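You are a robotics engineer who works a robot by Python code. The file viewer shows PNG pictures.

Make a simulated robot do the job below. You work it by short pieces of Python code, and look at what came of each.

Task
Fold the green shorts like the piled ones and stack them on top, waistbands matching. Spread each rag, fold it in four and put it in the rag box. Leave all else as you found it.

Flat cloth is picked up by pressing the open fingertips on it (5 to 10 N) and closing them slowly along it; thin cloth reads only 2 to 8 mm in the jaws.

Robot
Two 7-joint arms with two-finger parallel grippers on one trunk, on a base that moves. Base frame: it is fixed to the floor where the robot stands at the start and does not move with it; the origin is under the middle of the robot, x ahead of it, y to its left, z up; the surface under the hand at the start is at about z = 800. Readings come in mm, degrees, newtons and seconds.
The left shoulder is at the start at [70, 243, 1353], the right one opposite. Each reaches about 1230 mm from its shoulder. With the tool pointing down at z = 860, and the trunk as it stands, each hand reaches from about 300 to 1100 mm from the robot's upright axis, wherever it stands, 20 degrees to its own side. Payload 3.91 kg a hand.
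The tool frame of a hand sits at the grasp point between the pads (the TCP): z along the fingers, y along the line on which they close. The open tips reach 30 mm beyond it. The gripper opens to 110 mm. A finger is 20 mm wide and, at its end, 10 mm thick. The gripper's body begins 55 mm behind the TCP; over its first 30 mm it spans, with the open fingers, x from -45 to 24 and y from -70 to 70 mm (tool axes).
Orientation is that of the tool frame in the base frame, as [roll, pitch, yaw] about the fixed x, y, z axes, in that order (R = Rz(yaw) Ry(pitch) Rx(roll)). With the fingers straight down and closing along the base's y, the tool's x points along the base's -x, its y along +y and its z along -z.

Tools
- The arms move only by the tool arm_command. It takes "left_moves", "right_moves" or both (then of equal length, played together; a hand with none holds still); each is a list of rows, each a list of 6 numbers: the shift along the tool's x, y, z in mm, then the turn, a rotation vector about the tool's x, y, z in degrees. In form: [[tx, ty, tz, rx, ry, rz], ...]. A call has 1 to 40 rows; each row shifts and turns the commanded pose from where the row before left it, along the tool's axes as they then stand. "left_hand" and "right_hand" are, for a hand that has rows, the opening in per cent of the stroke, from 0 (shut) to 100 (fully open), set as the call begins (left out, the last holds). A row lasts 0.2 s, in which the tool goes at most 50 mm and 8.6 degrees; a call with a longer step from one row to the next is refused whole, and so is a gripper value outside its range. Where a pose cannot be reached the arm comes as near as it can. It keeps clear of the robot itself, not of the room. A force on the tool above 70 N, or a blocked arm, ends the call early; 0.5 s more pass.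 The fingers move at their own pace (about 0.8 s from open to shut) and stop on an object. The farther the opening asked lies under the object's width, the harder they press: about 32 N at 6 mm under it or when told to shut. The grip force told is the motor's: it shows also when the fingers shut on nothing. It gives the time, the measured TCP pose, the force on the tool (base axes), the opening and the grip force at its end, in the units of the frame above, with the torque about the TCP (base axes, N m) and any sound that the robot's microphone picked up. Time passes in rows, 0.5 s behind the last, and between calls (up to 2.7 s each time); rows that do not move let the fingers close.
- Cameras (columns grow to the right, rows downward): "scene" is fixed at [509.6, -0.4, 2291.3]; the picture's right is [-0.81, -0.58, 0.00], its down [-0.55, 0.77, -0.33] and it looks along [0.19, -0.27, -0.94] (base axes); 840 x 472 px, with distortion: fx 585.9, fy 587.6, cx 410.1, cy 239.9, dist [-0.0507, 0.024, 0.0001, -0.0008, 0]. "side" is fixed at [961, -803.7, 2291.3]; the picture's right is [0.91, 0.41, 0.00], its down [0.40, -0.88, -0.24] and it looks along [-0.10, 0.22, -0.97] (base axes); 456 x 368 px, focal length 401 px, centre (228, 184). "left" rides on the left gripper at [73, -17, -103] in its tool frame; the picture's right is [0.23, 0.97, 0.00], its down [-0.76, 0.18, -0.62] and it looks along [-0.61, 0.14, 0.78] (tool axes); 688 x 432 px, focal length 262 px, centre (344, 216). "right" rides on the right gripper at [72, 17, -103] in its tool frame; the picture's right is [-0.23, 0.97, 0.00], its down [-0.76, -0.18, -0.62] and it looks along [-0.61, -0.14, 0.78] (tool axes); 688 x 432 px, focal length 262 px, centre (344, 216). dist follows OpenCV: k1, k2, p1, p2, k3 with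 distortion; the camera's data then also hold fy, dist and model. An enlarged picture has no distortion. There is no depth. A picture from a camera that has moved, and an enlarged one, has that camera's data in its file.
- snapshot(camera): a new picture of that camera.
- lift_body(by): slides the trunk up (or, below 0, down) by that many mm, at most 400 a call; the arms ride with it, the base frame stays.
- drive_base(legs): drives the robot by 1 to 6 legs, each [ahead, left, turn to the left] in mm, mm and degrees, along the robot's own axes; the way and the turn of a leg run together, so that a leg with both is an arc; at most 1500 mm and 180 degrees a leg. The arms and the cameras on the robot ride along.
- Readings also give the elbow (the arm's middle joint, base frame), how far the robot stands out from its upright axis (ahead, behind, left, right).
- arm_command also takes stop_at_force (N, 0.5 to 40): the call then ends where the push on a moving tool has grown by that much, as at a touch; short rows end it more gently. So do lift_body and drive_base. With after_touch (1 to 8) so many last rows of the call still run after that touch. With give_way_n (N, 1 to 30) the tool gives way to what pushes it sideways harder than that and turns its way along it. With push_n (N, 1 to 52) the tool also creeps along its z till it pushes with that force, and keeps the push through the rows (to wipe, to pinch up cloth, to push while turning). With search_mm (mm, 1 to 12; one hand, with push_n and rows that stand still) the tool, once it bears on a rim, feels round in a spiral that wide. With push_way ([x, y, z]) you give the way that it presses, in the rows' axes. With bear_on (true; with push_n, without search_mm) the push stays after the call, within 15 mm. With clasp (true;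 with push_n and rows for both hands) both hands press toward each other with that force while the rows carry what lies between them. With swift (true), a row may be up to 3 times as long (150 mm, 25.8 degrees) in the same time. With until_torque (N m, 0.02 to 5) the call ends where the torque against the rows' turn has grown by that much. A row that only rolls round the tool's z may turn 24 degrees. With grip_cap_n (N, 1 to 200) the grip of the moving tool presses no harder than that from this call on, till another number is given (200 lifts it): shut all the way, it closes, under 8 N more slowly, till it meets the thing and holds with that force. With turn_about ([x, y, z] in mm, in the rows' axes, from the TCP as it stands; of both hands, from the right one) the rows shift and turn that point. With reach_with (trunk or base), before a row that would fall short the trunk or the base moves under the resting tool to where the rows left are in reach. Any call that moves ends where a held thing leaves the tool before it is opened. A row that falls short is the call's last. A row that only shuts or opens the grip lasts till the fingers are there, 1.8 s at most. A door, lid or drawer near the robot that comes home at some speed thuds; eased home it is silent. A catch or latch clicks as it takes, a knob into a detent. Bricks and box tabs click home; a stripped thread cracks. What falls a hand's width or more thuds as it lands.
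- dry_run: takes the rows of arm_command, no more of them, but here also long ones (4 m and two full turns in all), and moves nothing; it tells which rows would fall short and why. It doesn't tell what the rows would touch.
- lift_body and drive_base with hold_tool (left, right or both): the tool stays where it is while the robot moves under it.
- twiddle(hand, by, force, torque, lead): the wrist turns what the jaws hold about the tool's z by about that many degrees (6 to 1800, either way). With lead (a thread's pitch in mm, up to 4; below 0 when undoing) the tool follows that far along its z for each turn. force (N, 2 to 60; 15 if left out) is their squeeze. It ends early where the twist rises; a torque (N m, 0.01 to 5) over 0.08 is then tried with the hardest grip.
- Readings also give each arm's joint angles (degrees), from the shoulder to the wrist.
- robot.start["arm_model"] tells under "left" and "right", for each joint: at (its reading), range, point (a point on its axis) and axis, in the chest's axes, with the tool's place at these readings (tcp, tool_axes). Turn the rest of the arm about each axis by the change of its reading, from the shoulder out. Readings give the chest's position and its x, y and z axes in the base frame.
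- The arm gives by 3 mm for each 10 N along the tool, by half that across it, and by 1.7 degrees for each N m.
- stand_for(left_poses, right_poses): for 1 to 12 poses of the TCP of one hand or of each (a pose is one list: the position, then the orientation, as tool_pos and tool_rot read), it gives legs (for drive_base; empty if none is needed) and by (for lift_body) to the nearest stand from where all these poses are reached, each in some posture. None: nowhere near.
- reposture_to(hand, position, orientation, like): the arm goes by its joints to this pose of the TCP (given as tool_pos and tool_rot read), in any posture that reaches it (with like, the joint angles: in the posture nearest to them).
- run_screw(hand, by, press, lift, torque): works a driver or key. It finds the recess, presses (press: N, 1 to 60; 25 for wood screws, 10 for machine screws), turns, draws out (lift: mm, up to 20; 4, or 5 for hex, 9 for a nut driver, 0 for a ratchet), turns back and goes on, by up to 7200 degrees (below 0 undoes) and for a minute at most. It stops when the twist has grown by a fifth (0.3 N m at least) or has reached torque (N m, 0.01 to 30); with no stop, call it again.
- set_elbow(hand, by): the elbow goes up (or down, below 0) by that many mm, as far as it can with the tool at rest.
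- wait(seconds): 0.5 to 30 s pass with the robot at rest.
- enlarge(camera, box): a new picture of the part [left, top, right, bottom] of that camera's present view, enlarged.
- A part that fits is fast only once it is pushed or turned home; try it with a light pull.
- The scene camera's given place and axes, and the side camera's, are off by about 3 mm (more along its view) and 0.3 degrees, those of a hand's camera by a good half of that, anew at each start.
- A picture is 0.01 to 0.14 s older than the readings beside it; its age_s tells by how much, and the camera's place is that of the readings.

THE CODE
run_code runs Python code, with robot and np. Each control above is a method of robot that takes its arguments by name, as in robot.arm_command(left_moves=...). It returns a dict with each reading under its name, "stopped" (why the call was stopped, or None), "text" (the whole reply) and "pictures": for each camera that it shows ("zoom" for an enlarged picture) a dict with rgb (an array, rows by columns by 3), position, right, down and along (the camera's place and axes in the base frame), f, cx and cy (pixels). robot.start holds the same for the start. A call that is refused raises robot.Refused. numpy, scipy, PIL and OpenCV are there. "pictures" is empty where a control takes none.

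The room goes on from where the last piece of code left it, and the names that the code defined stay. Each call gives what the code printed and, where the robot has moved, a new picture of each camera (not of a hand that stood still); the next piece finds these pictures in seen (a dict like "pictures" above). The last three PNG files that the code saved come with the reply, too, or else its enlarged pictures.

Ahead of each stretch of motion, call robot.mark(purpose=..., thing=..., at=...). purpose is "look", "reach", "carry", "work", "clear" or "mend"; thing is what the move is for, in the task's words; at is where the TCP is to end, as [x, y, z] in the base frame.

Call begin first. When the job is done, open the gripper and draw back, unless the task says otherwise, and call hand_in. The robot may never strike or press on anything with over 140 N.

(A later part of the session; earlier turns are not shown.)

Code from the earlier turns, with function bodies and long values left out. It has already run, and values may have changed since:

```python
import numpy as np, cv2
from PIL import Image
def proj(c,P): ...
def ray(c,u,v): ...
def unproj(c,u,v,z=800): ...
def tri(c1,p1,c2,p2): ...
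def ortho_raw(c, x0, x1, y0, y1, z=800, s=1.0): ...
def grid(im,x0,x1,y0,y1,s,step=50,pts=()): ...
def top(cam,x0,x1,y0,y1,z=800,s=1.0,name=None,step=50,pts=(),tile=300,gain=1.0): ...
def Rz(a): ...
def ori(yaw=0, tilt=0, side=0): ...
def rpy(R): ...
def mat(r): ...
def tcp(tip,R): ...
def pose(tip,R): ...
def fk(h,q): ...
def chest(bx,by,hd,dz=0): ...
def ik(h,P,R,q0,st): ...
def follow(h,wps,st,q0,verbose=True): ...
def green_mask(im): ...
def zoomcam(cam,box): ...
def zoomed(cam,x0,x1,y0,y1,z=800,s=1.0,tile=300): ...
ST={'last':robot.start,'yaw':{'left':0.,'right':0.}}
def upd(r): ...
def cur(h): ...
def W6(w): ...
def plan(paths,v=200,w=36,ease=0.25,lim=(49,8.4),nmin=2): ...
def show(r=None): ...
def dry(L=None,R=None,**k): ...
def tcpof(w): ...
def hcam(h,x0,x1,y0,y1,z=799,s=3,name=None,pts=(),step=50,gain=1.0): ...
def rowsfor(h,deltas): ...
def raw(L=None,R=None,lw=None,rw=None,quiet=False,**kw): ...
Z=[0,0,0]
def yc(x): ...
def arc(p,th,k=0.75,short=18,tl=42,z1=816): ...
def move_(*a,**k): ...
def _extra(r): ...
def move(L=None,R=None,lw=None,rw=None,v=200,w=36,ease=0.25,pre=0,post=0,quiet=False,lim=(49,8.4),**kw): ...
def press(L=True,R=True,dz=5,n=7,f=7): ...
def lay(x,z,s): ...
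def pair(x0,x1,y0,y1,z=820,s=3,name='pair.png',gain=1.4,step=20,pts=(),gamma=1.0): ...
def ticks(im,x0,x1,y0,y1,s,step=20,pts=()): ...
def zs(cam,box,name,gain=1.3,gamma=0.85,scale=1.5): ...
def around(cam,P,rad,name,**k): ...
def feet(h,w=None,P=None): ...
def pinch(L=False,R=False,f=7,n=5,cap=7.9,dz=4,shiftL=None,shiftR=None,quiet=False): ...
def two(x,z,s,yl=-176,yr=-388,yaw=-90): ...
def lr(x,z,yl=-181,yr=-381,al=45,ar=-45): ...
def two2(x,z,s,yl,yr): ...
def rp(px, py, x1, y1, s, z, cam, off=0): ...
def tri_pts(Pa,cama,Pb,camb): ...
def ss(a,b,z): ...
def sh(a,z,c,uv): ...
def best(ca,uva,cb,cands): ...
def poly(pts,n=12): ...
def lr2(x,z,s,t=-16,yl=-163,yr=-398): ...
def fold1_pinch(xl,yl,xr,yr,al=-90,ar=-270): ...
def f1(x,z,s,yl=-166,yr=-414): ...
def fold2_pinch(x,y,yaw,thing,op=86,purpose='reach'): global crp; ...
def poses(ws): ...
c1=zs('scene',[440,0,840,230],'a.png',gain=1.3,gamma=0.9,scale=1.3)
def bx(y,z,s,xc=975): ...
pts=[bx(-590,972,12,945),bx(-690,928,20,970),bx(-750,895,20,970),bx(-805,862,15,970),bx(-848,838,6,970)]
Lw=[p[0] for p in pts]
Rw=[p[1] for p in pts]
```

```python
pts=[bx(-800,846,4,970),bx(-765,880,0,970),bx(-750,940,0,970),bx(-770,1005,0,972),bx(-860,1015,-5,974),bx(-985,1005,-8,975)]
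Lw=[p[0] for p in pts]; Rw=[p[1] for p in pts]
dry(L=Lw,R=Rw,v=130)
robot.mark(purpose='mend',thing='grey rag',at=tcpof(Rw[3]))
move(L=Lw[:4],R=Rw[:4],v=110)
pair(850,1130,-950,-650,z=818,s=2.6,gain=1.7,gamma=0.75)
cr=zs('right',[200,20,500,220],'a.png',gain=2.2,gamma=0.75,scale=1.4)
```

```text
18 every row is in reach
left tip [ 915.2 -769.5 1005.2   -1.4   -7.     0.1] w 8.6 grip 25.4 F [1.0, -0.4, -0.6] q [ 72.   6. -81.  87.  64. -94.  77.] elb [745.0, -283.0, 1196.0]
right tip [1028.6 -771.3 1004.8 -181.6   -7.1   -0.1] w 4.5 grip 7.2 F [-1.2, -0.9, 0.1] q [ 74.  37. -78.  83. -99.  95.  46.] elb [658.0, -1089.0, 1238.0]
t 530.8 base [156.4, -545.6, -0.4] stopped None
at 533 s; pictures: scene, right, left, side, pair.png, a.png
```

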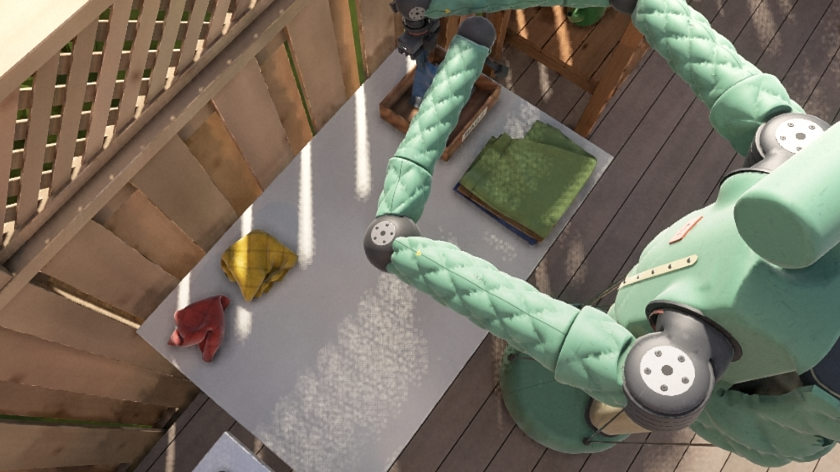

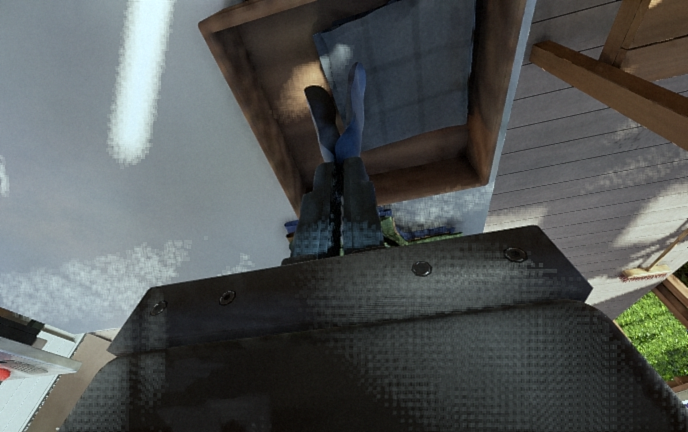

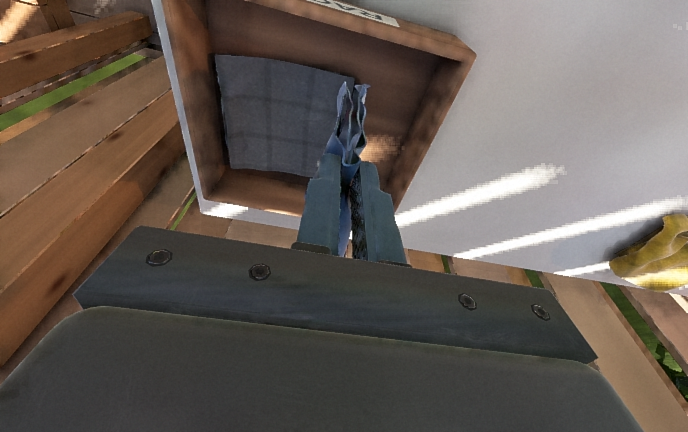

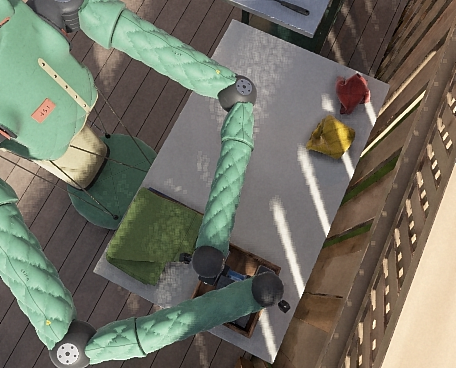

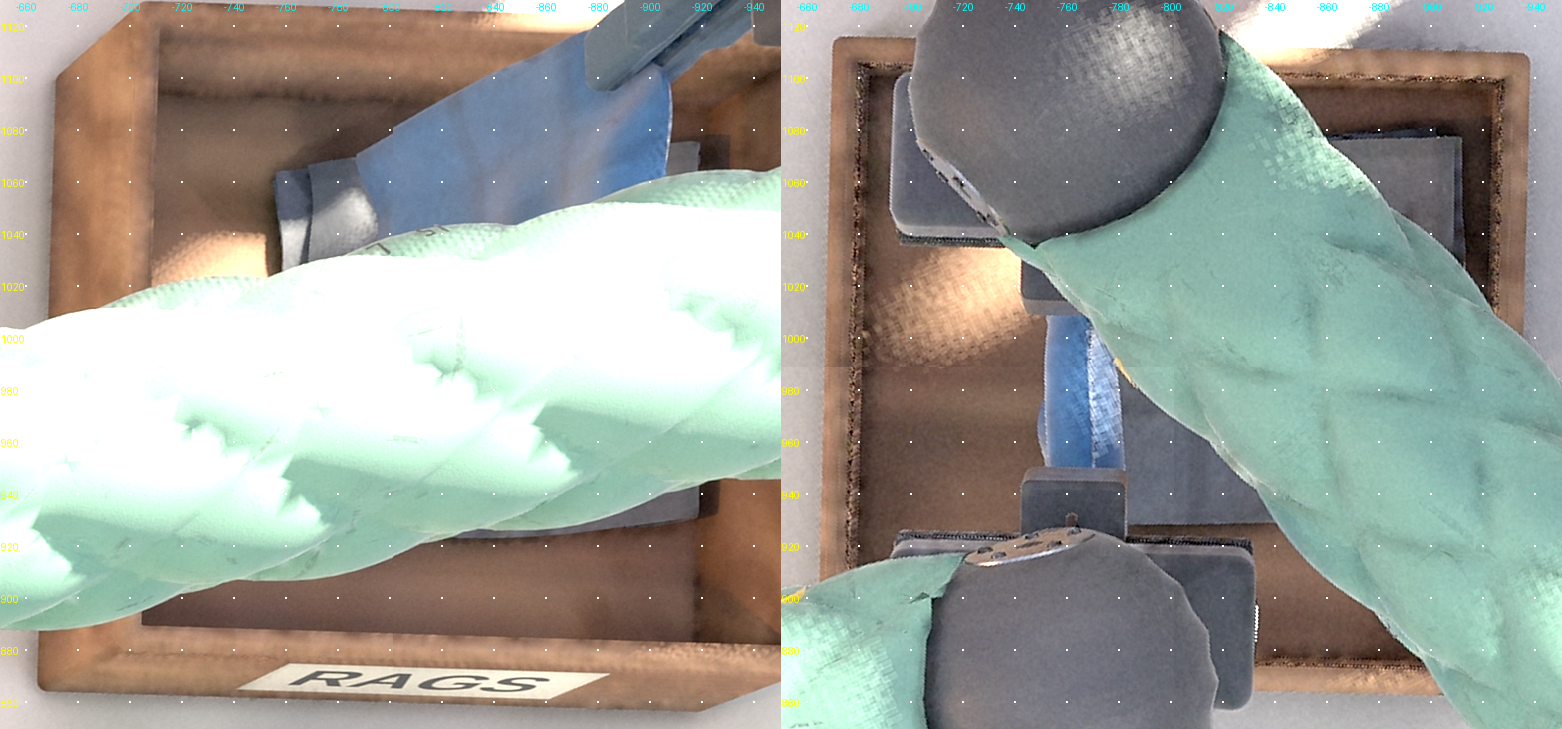

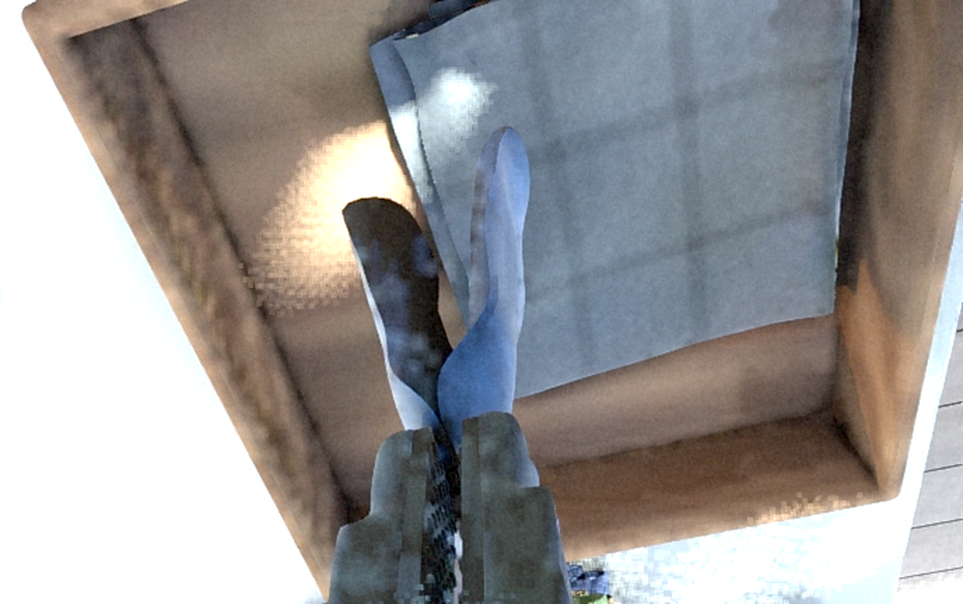

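```python
pts=[bx(-880,1012,-4,972),bx(-975,1000,-8,972),bx(-978,960,-12,972),bx(-915,928,-17,972),bx(-855,897,-17,972),bx(-800,864,-13,972),bx(-748,836,-6,972)]
Lw=[p[0] for p in pts]; Rw=[p[1] for p in pts]
dry(L=Lw,R=Rw,v=130)
```

```text
20 every row is in reach
at 533 s; pictures: scene, side
```

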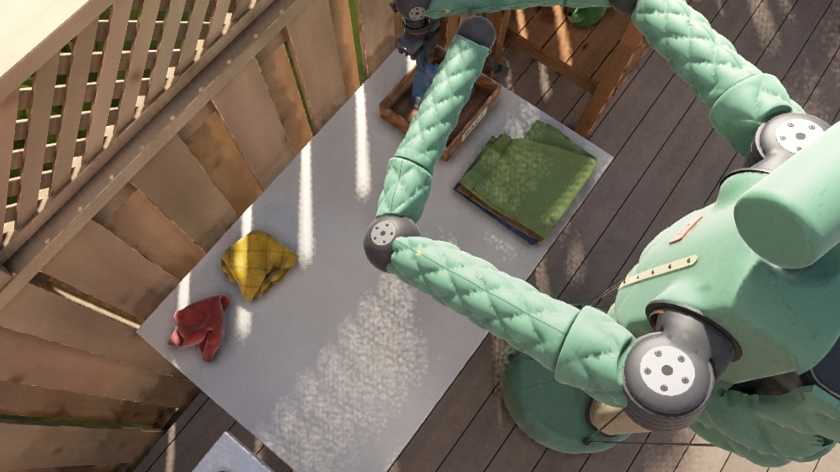

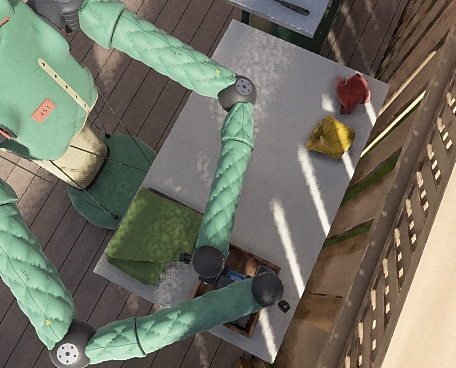

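```python
robot.mark(purpose='carry',thing='blue rag',at=tcpof(Rw[-1]))
move(L=Lw,R=Rw,v=130)
pair(850,1130,-950,-650,z=825,s=2.6,gain=1.7,gamma=0.75)
cr=zs('right',[260,20,560,240],'a.png',gain=2.4,gamma=0.7,scale=1.4)
cl=zs('left',[130,70,430,260],'b.png',gain=2.2,gamma=0.75,scale=1.4)
```

```text
left tip [ 916.7 -747.6  836.    -1.8   -7.1    5.8] w 8.6 grip 25.4 F [0.6, -0.8, -0.2] q [ 62.   9. -86.  83.  57. -78.  72.] elb [708.0, -254.0, 1110.0]
right tip [1027.  -752.5  835.1 -181.4   -6.7   -6.3] w 4.5 grip 6.2 F [-0.5, -0.9, 0.3] q [  66.   31.  -83.   75. -108.   88.   45.] elb [664.1, -1039.0, 1168.0]
t 538.6 base [156.4, -545.6, -0.4] stopped None
at 539 s; pictures: scene, right, left, side, pair.png, a.png, b.png
```

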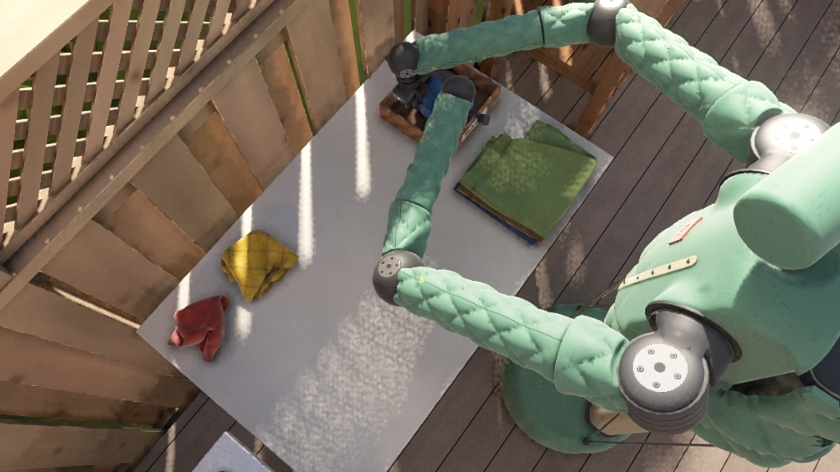

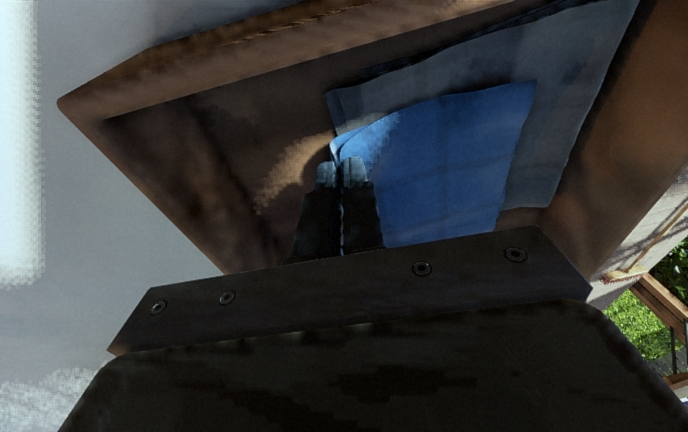

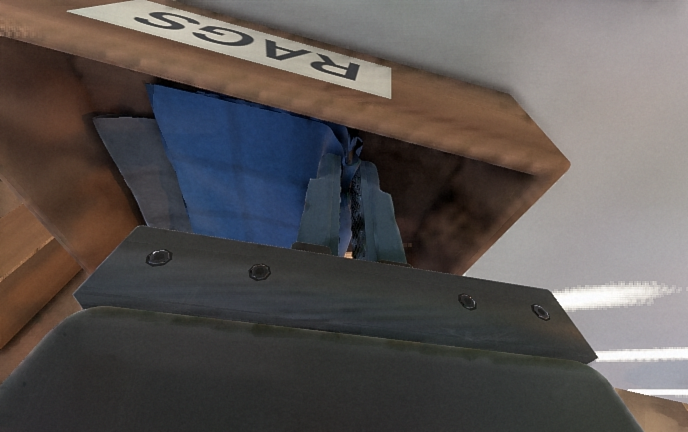

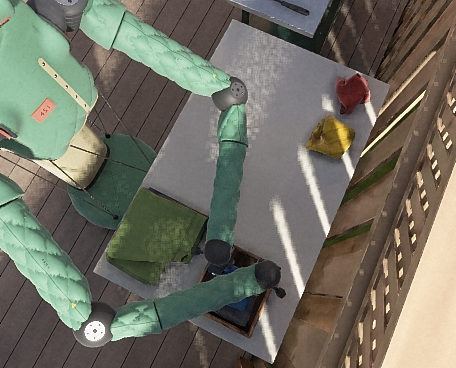

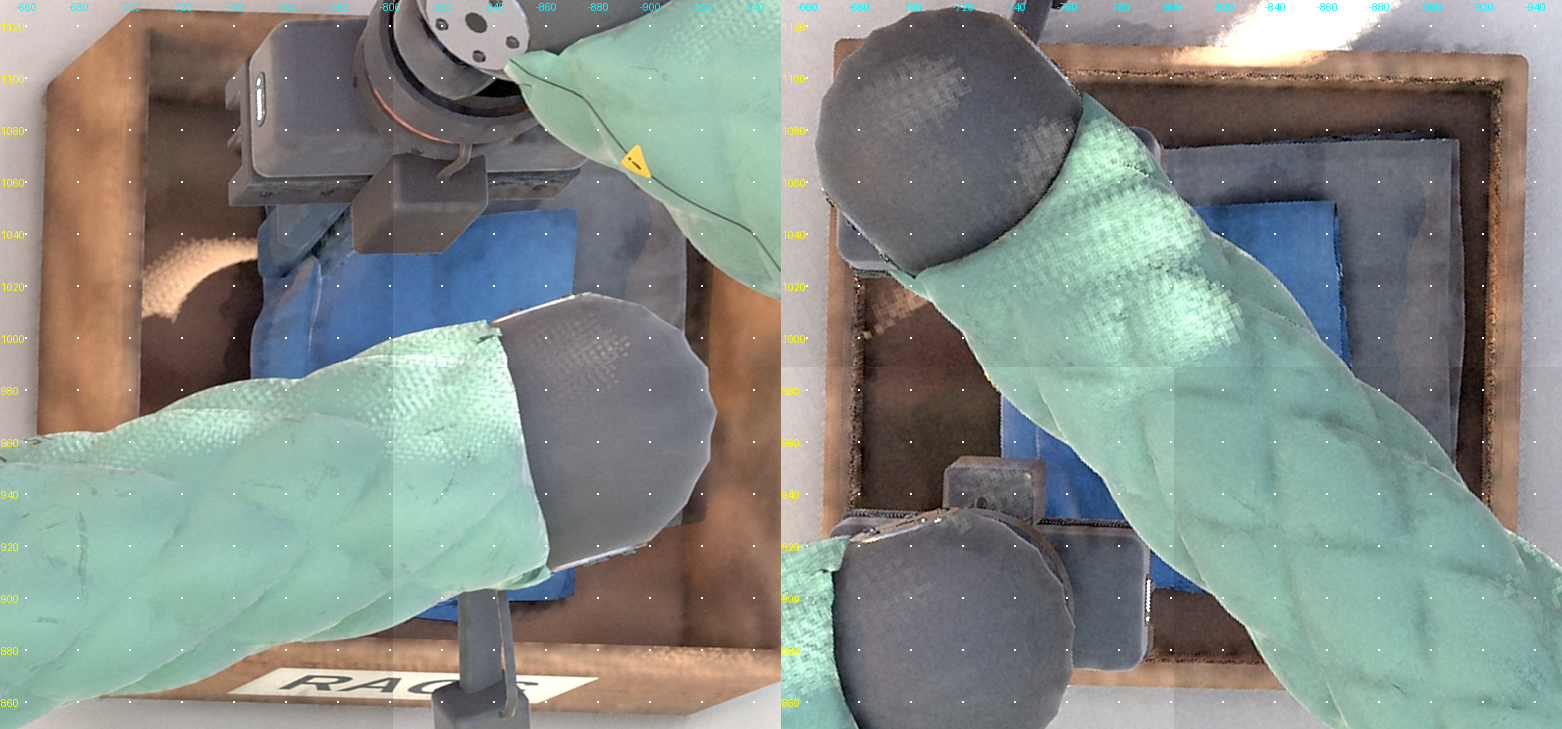

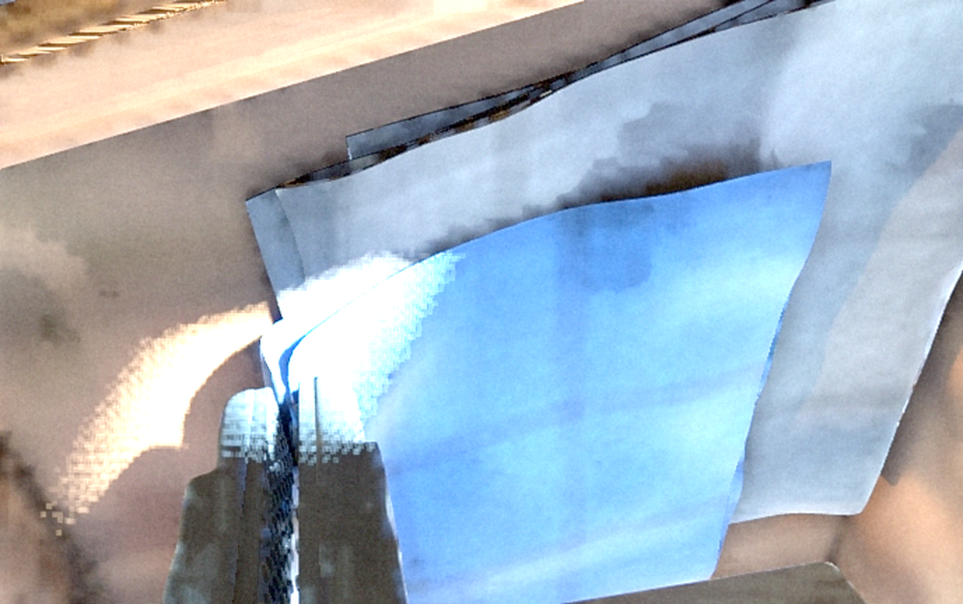

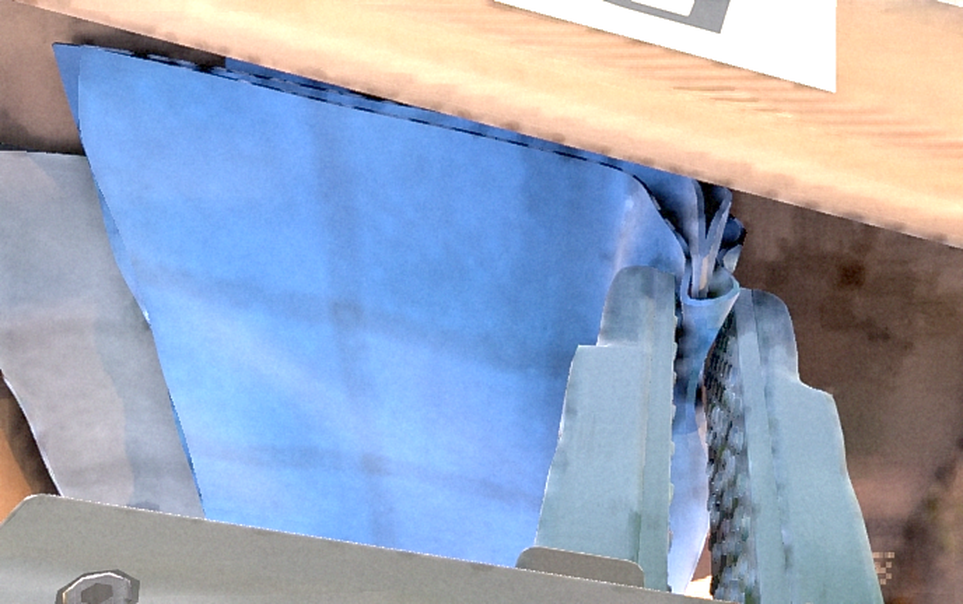

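```python
Lw=[[917,-738,840,-1.6,-7,4],[917,-728,880,-1.6,-7,2],[910,-660,940,-5,-6,0],[900,-480,960,-10,-3,0],[900,-330,960,-15,0,0]]
Rw=[[1027,-743,839,-181.5,-7,-4],[1027,-733,880,-181.5,-7,-2],[1030,-690,940,-178,-7,0],[1000,-640,975,-150,-4,0],[930,-600,990,-120,0,0]]
dry(L=Lw,R=Rw,v=200)
robot.mark(purpose='clear',thing='blue rag',at=tcpof(Lw[-1]))
move(L=Lw,R=Rw,lw=26,rw=24,pre=3,v=200,w=40)
pair(850,1130,-950,-650,z=825,s=2.6,gain=1.7,gamma=0.75,name='a.png')
pair(990,1220,-240,-10,z=802,s=3.4,gain=1.3,gamma=0.85)
```

```text
14 every row is in reach
left tip [ 900.  -330.   959.5  -15.1   -0.1   -0. ] w 25.6 grip 0.0 F [0.6, -0.7, -0.1] q [ 68.  48. -80. 107.  74. -87.  43.] elb [594.0, 74.0, 1219.0]
right tip [ 931.  -600.   990.9 -120.1   -0.3    0.2] w 24.3 grip 0.1 F [-0.6, -0.7, 0.2] q [  73.   32.  -83.   99. -105.   90.    6.] elb [683.0, -1042.0, 1224.0]
t 543.7 base [156.4, -545.6, -0.4] stopped None
at 544 s; pictures: scene, right, left, side, a.png, pair.png
```

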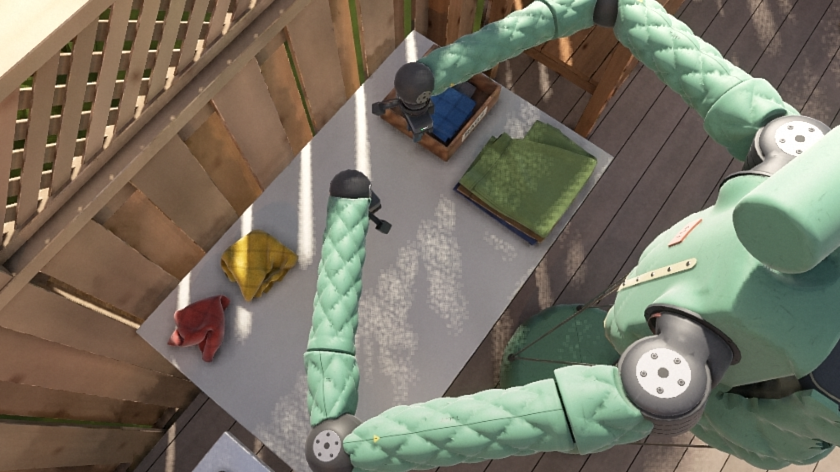

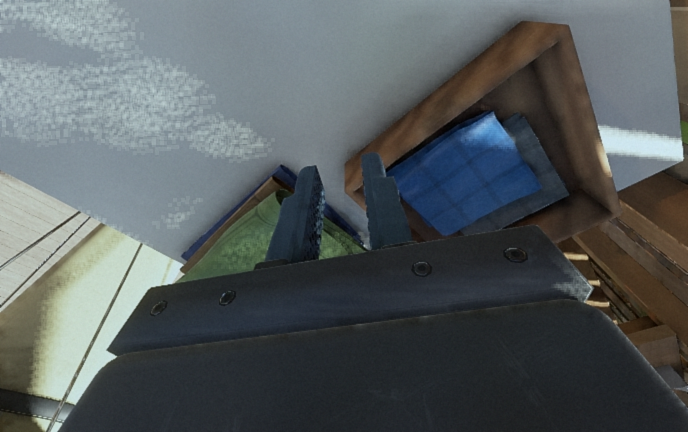

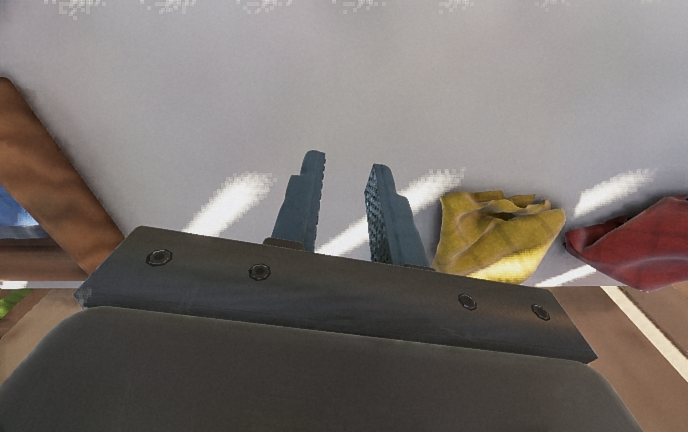

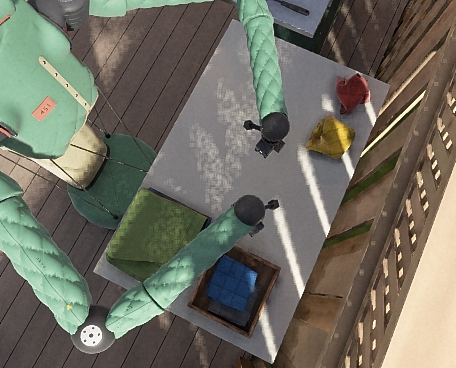

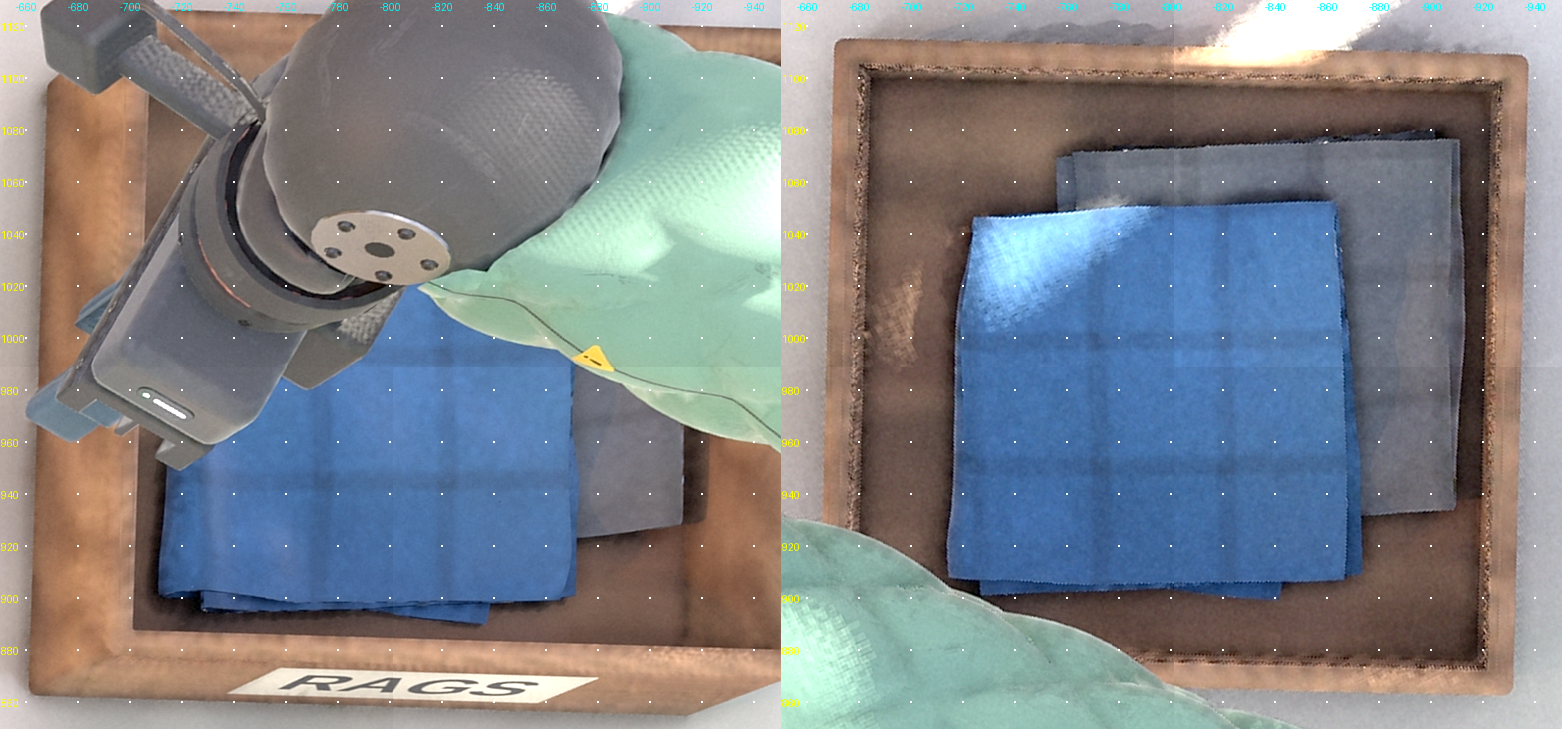

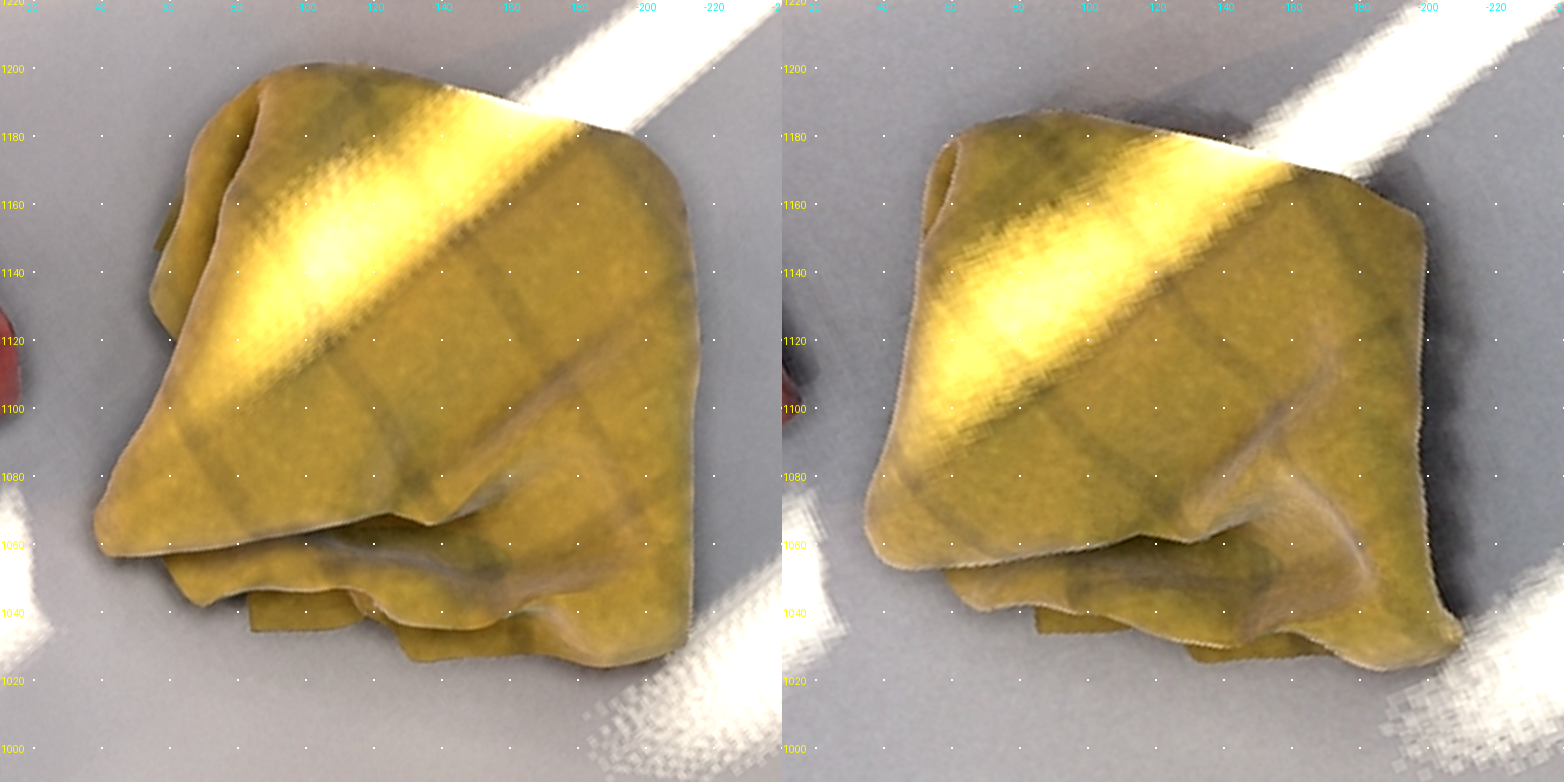

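```python
cl=zs('left',[430,180,580,280],'a.png',gain=1.7,gamma=0.8,scale=1.8)
pair(1005,1095,-220,-30,z=802,s=4.2,gain=1.6,gamma=0.8)
```

```text
at 544 s; pictures: a.png, pair.png
```

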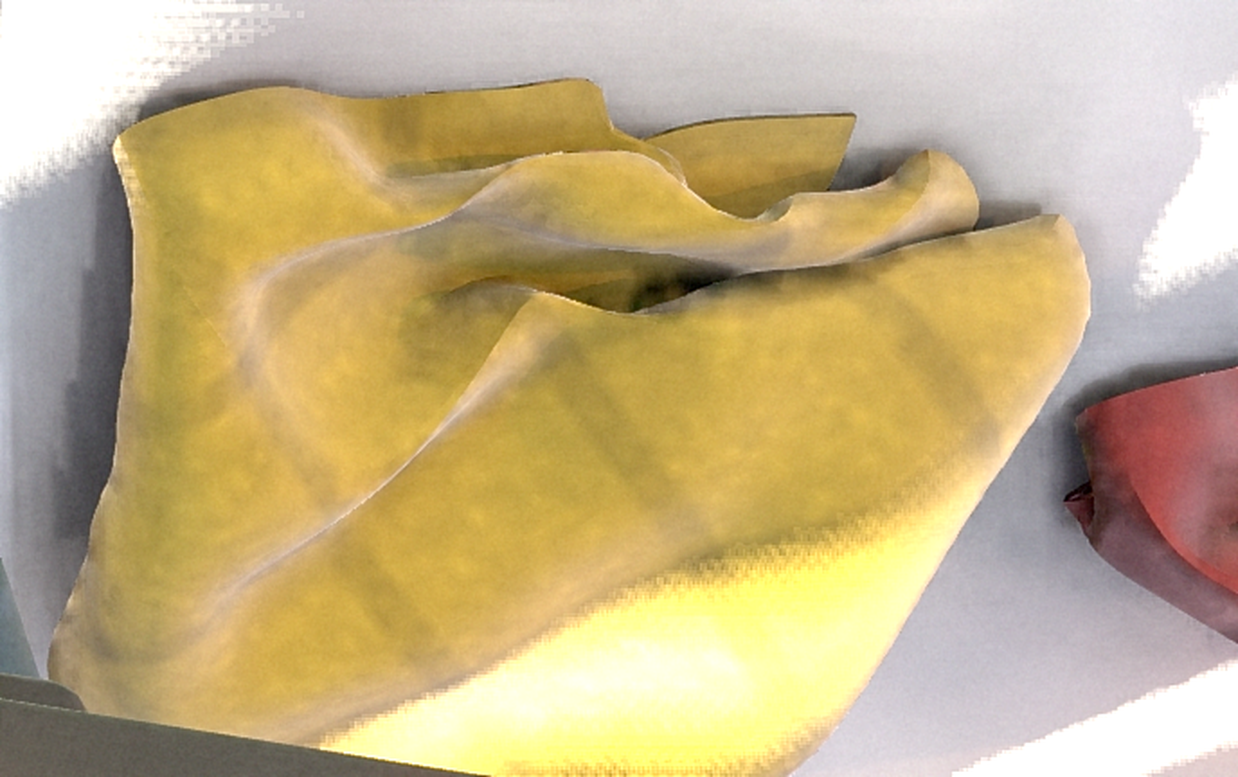

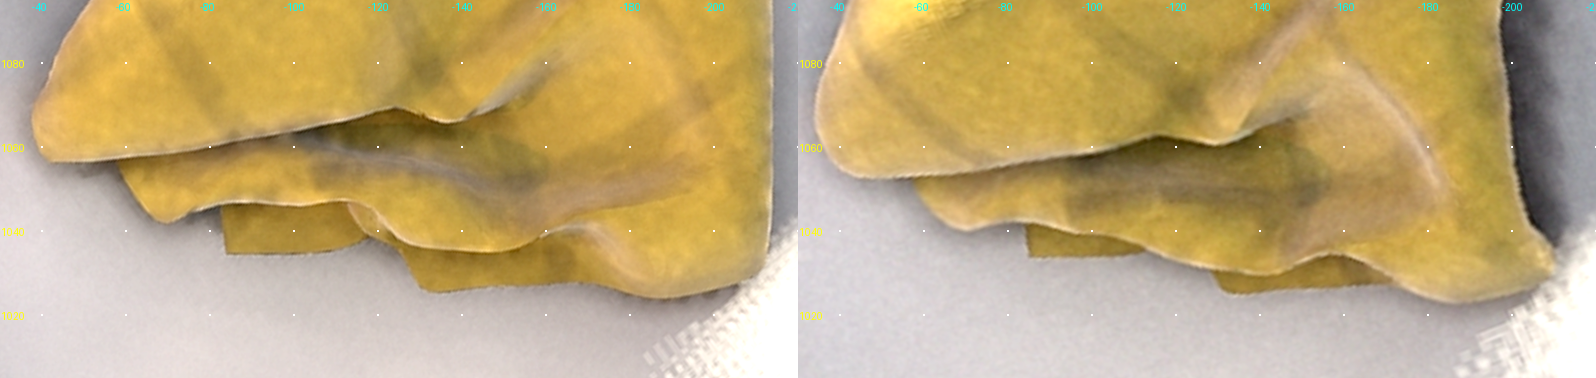

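```python
Lw=[[970,-260,930,-70,0,0],[1030,-203,875,-125,0,0],[1041,-196,848,-135,0,0]]
dry(L=Lw+[[1041,-196,804,-135,0,0]])
robot.mark(purpose='reach',thing='yellow rag',at=tcpof([1041,-196,804,-135,0,0]))
move(L=Lw,lw=50,v=200,w=42)
cl=zs('left',[200,0,520,270],'b.png',gain=1.5,gamma=0.85,scale=1.4)
```

```text
22 every row is in reach
left tip [1041.1 -196.3  847.4 -134.9   -0.2    0. ] w 50.6 grip 0.0 F [0.3, -0.6, -0.2] q [  70.   45.  -89.   78.   78.  -74. -100.] elb [617.0, 50.0, 1218.0]
right tip [ 931.  -599.8  990.9 -120.1   -0.3    0.2] w 24.3 grip 0.0 F [-0.6, -0.9, 0.3] q [  73.   32.  -83.   99. -105.   90.    6.] elb [683.0, -1042.0, 1224.0]
t 547.6 base [156.4, -545.6, -0.4] stopped None
at 548 s; pictures: scene, left, side, b.png
```

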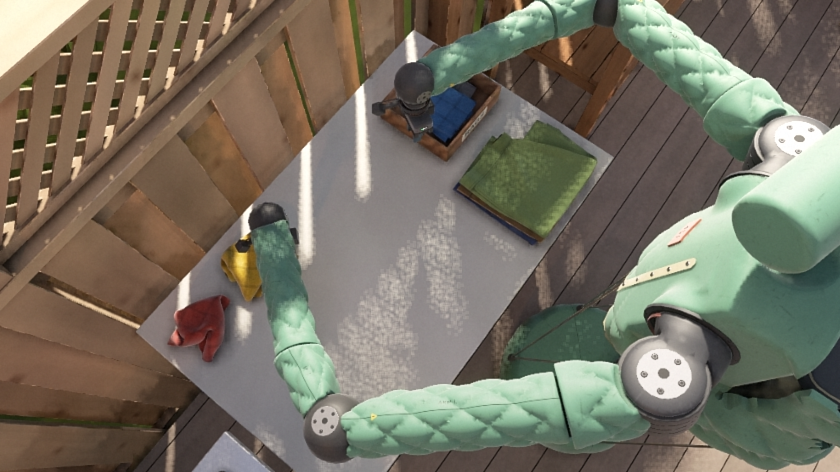

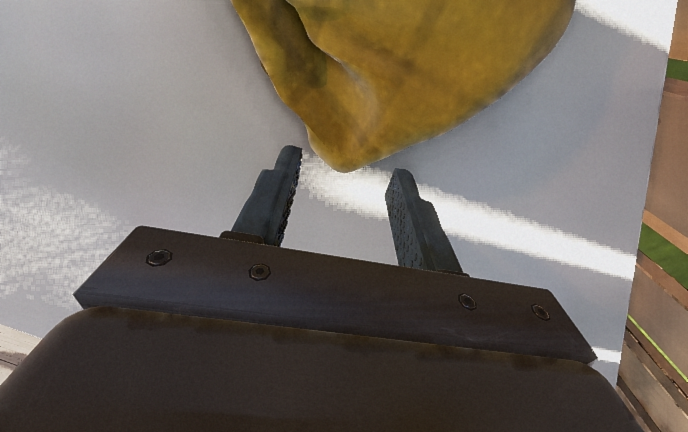

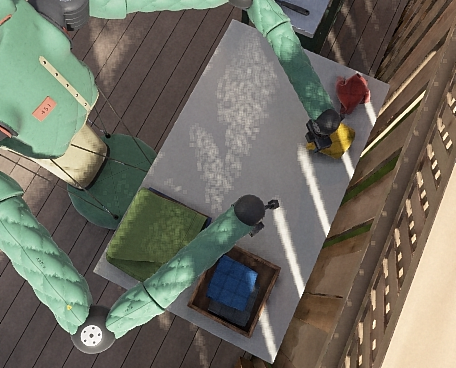

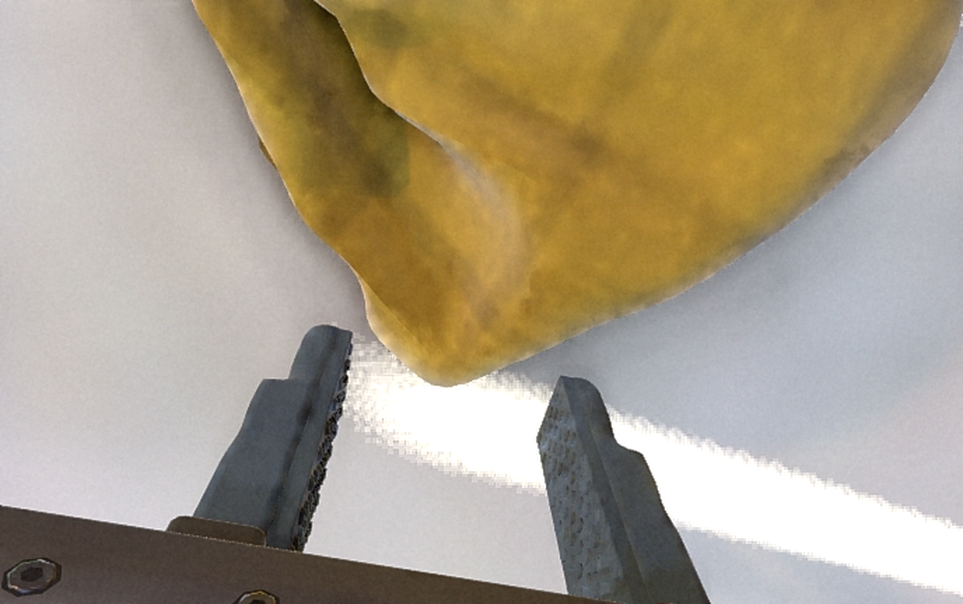

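```python
move(L=[[1042,-195,803.5,-135,0,0]],v=100,quiet=True)
raw(L=[Z]*2,lw=0,grip_cap_n=30)
if ST['last']['left_width']>1:
    Lw=[[1030,-205,860,-133,0,0],[950,-260,1010,-112,0,0],[860,-320,1140,-90,0,0]]
    Rw=[[915,-600,997,-118,8,0],[840,-570,1040,-110,42,0],[780,-530,1085,-108,78,0]]
    dry(L=Lw,R=Rw)
    robot.mark(purpose='carry',thing='yellow rag',at=tcpof(Lw[-1]))
    move(L=Lw,R=Rw,rw=30,v=200,w=40)
    robot.wait(seconds=1)
    c1=around('scene',[[860,-320,1020]],130,'a.png',gain=1.3,gamma=0.9,scale=1.3)
    c2=around('side',[[860,-320,1020]],130,'b.png',gain=1.3,gamma=0.9,scale=1.8)
    cr=zs('right',[220,0,500,220],'c.png',gain=1.6,gamma=0.85,scale=1.8)
```

```text
left tip [1042.  -195.   804.3 -135.    -0.1    0. ] w 10.9 grip 32.2 F [0.2, -1.0, 1.8] q [  67.   43.  -89.   75.   77.  -72. -101.] elb [619.0, 37.9, 1196.0]
right tip [ 930.9 -599.8  991.  -120.1   -0.3    0.2] w 24.3 grip 0.0 F [-0.5, -0.6, 0.4] q [  73.   32.  -83.   99. -105.   90.    6.] elb [683.0, -1042.0, 1224.0]
t 550.0 base [156.4, -545.6, -0.4] stopped None
13 every row is in reach
left tip [ 858.5 -320.9 1138.7  -89.9    0.1   -0.3] w 2.6 grip 31.8 F [0.4, -0.7, -0.7] q [ 84.  53. -81. 116.  87. -95. -27.] elb [586.0, 104.0, 1324.0]
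right tip [ 780.7 -532.1 1085.3 -109.6   78.3    1.5] w 30.4 grip 0.1 F [-0.5, 0.4, 3.0] q [  44.   51.  -66.  127. -107.   17.  -13.] elb [488.0, -1188.0, 1107.0]
t 553.9 base [156.4, -545.6, -0.4] stopped None
at 557 s; pictures: scene, right, left, side, a.png, b.png, c.png
```

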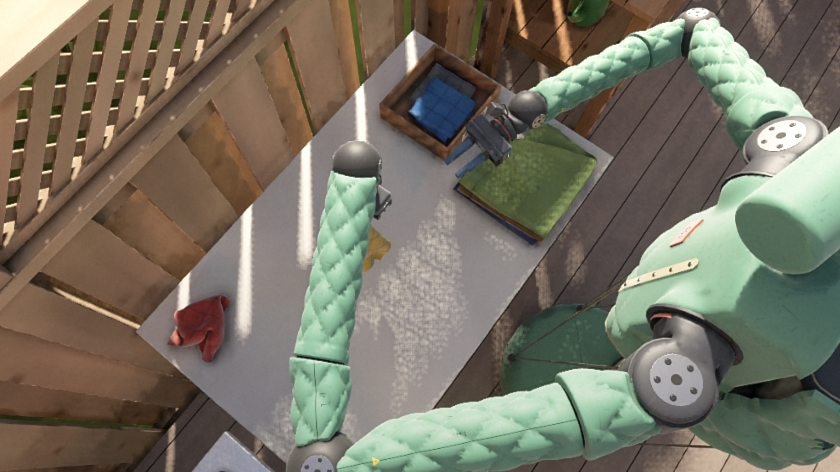

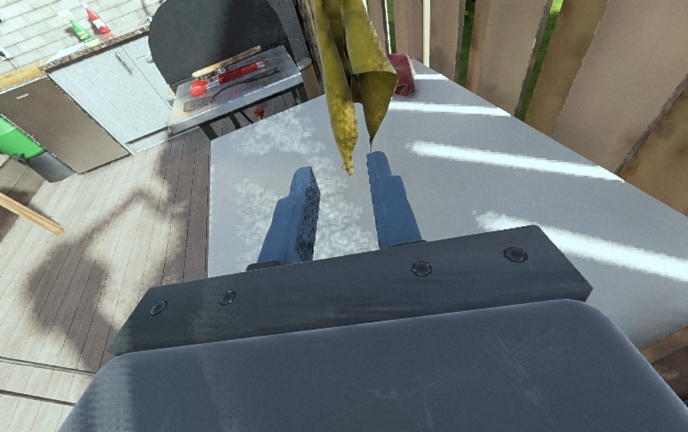

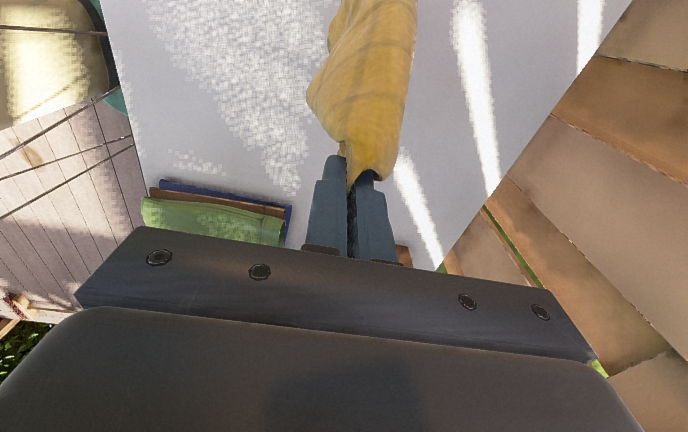

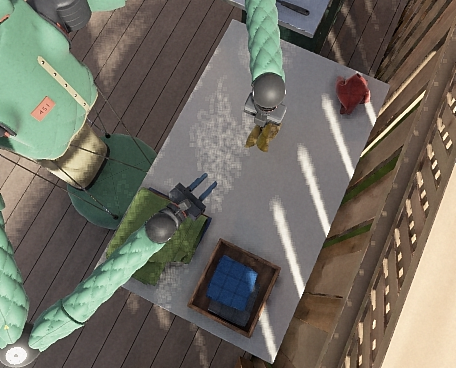

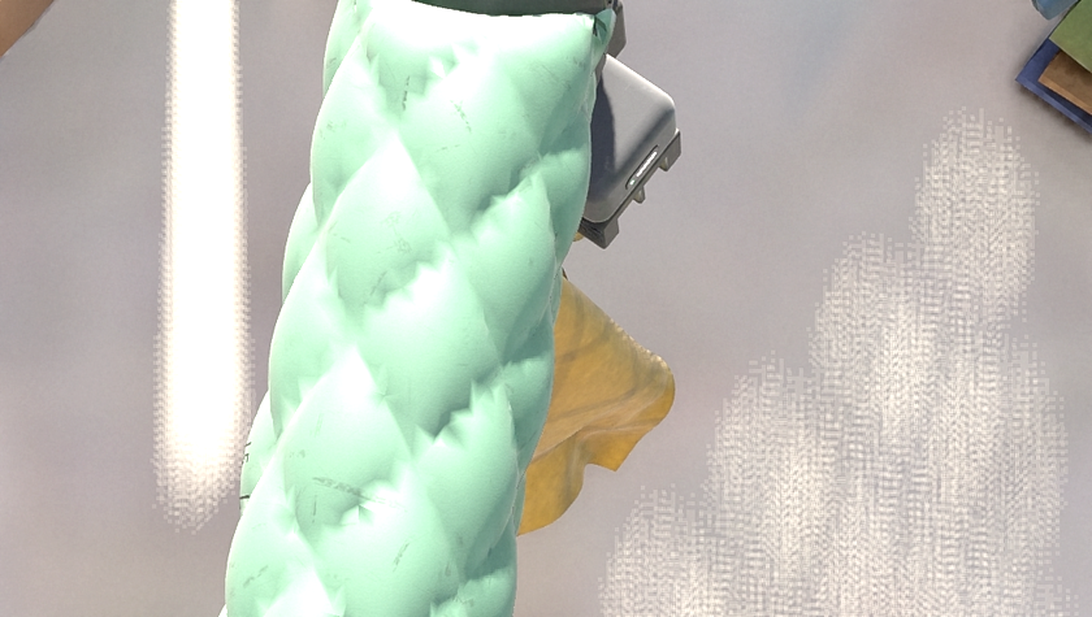

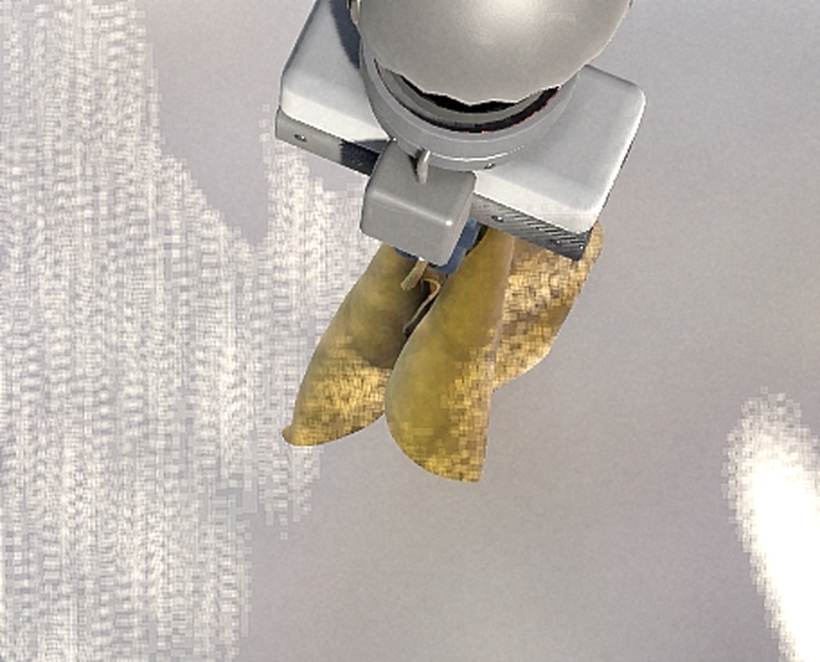

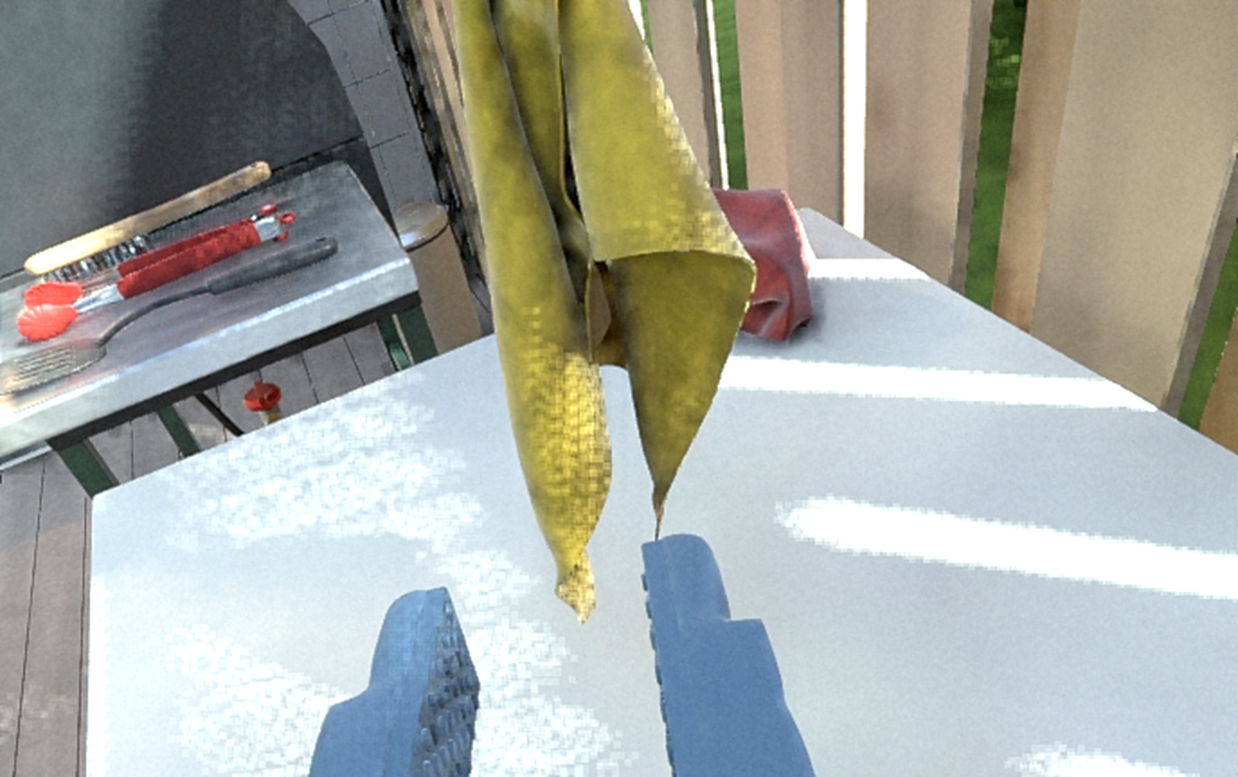

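```python
print(cur('left'),cur('right'))
```

```text
[ 858.46 -320.95 1138.7   -89.9     0.1    -0.3 ] [ 780.71 -532.07 1085.32 -109.6    78.3     1.5 ]
at 557 s; pictures: none, as the robot has not moved
```

```python
P=[[858,-321,1130],[858,-321,880]]
c1=around('scene',P,130,'a.png',gain=1.2)
c2=around('side',P,130,'b.png',gain=1.2)
c=robot.snapshot(camera='right')['pictures']['right']
Image.fromarray(c['rgb']).resize((1376,864),Image.LANCZOS).save('c.png')
print(c1['rgb'].shape,c2['rgb'].shape)
```

```text
(712, 1260, 3) (552, 684, 3)
at 557 s; pictures: a.png, b.png, c.png
```

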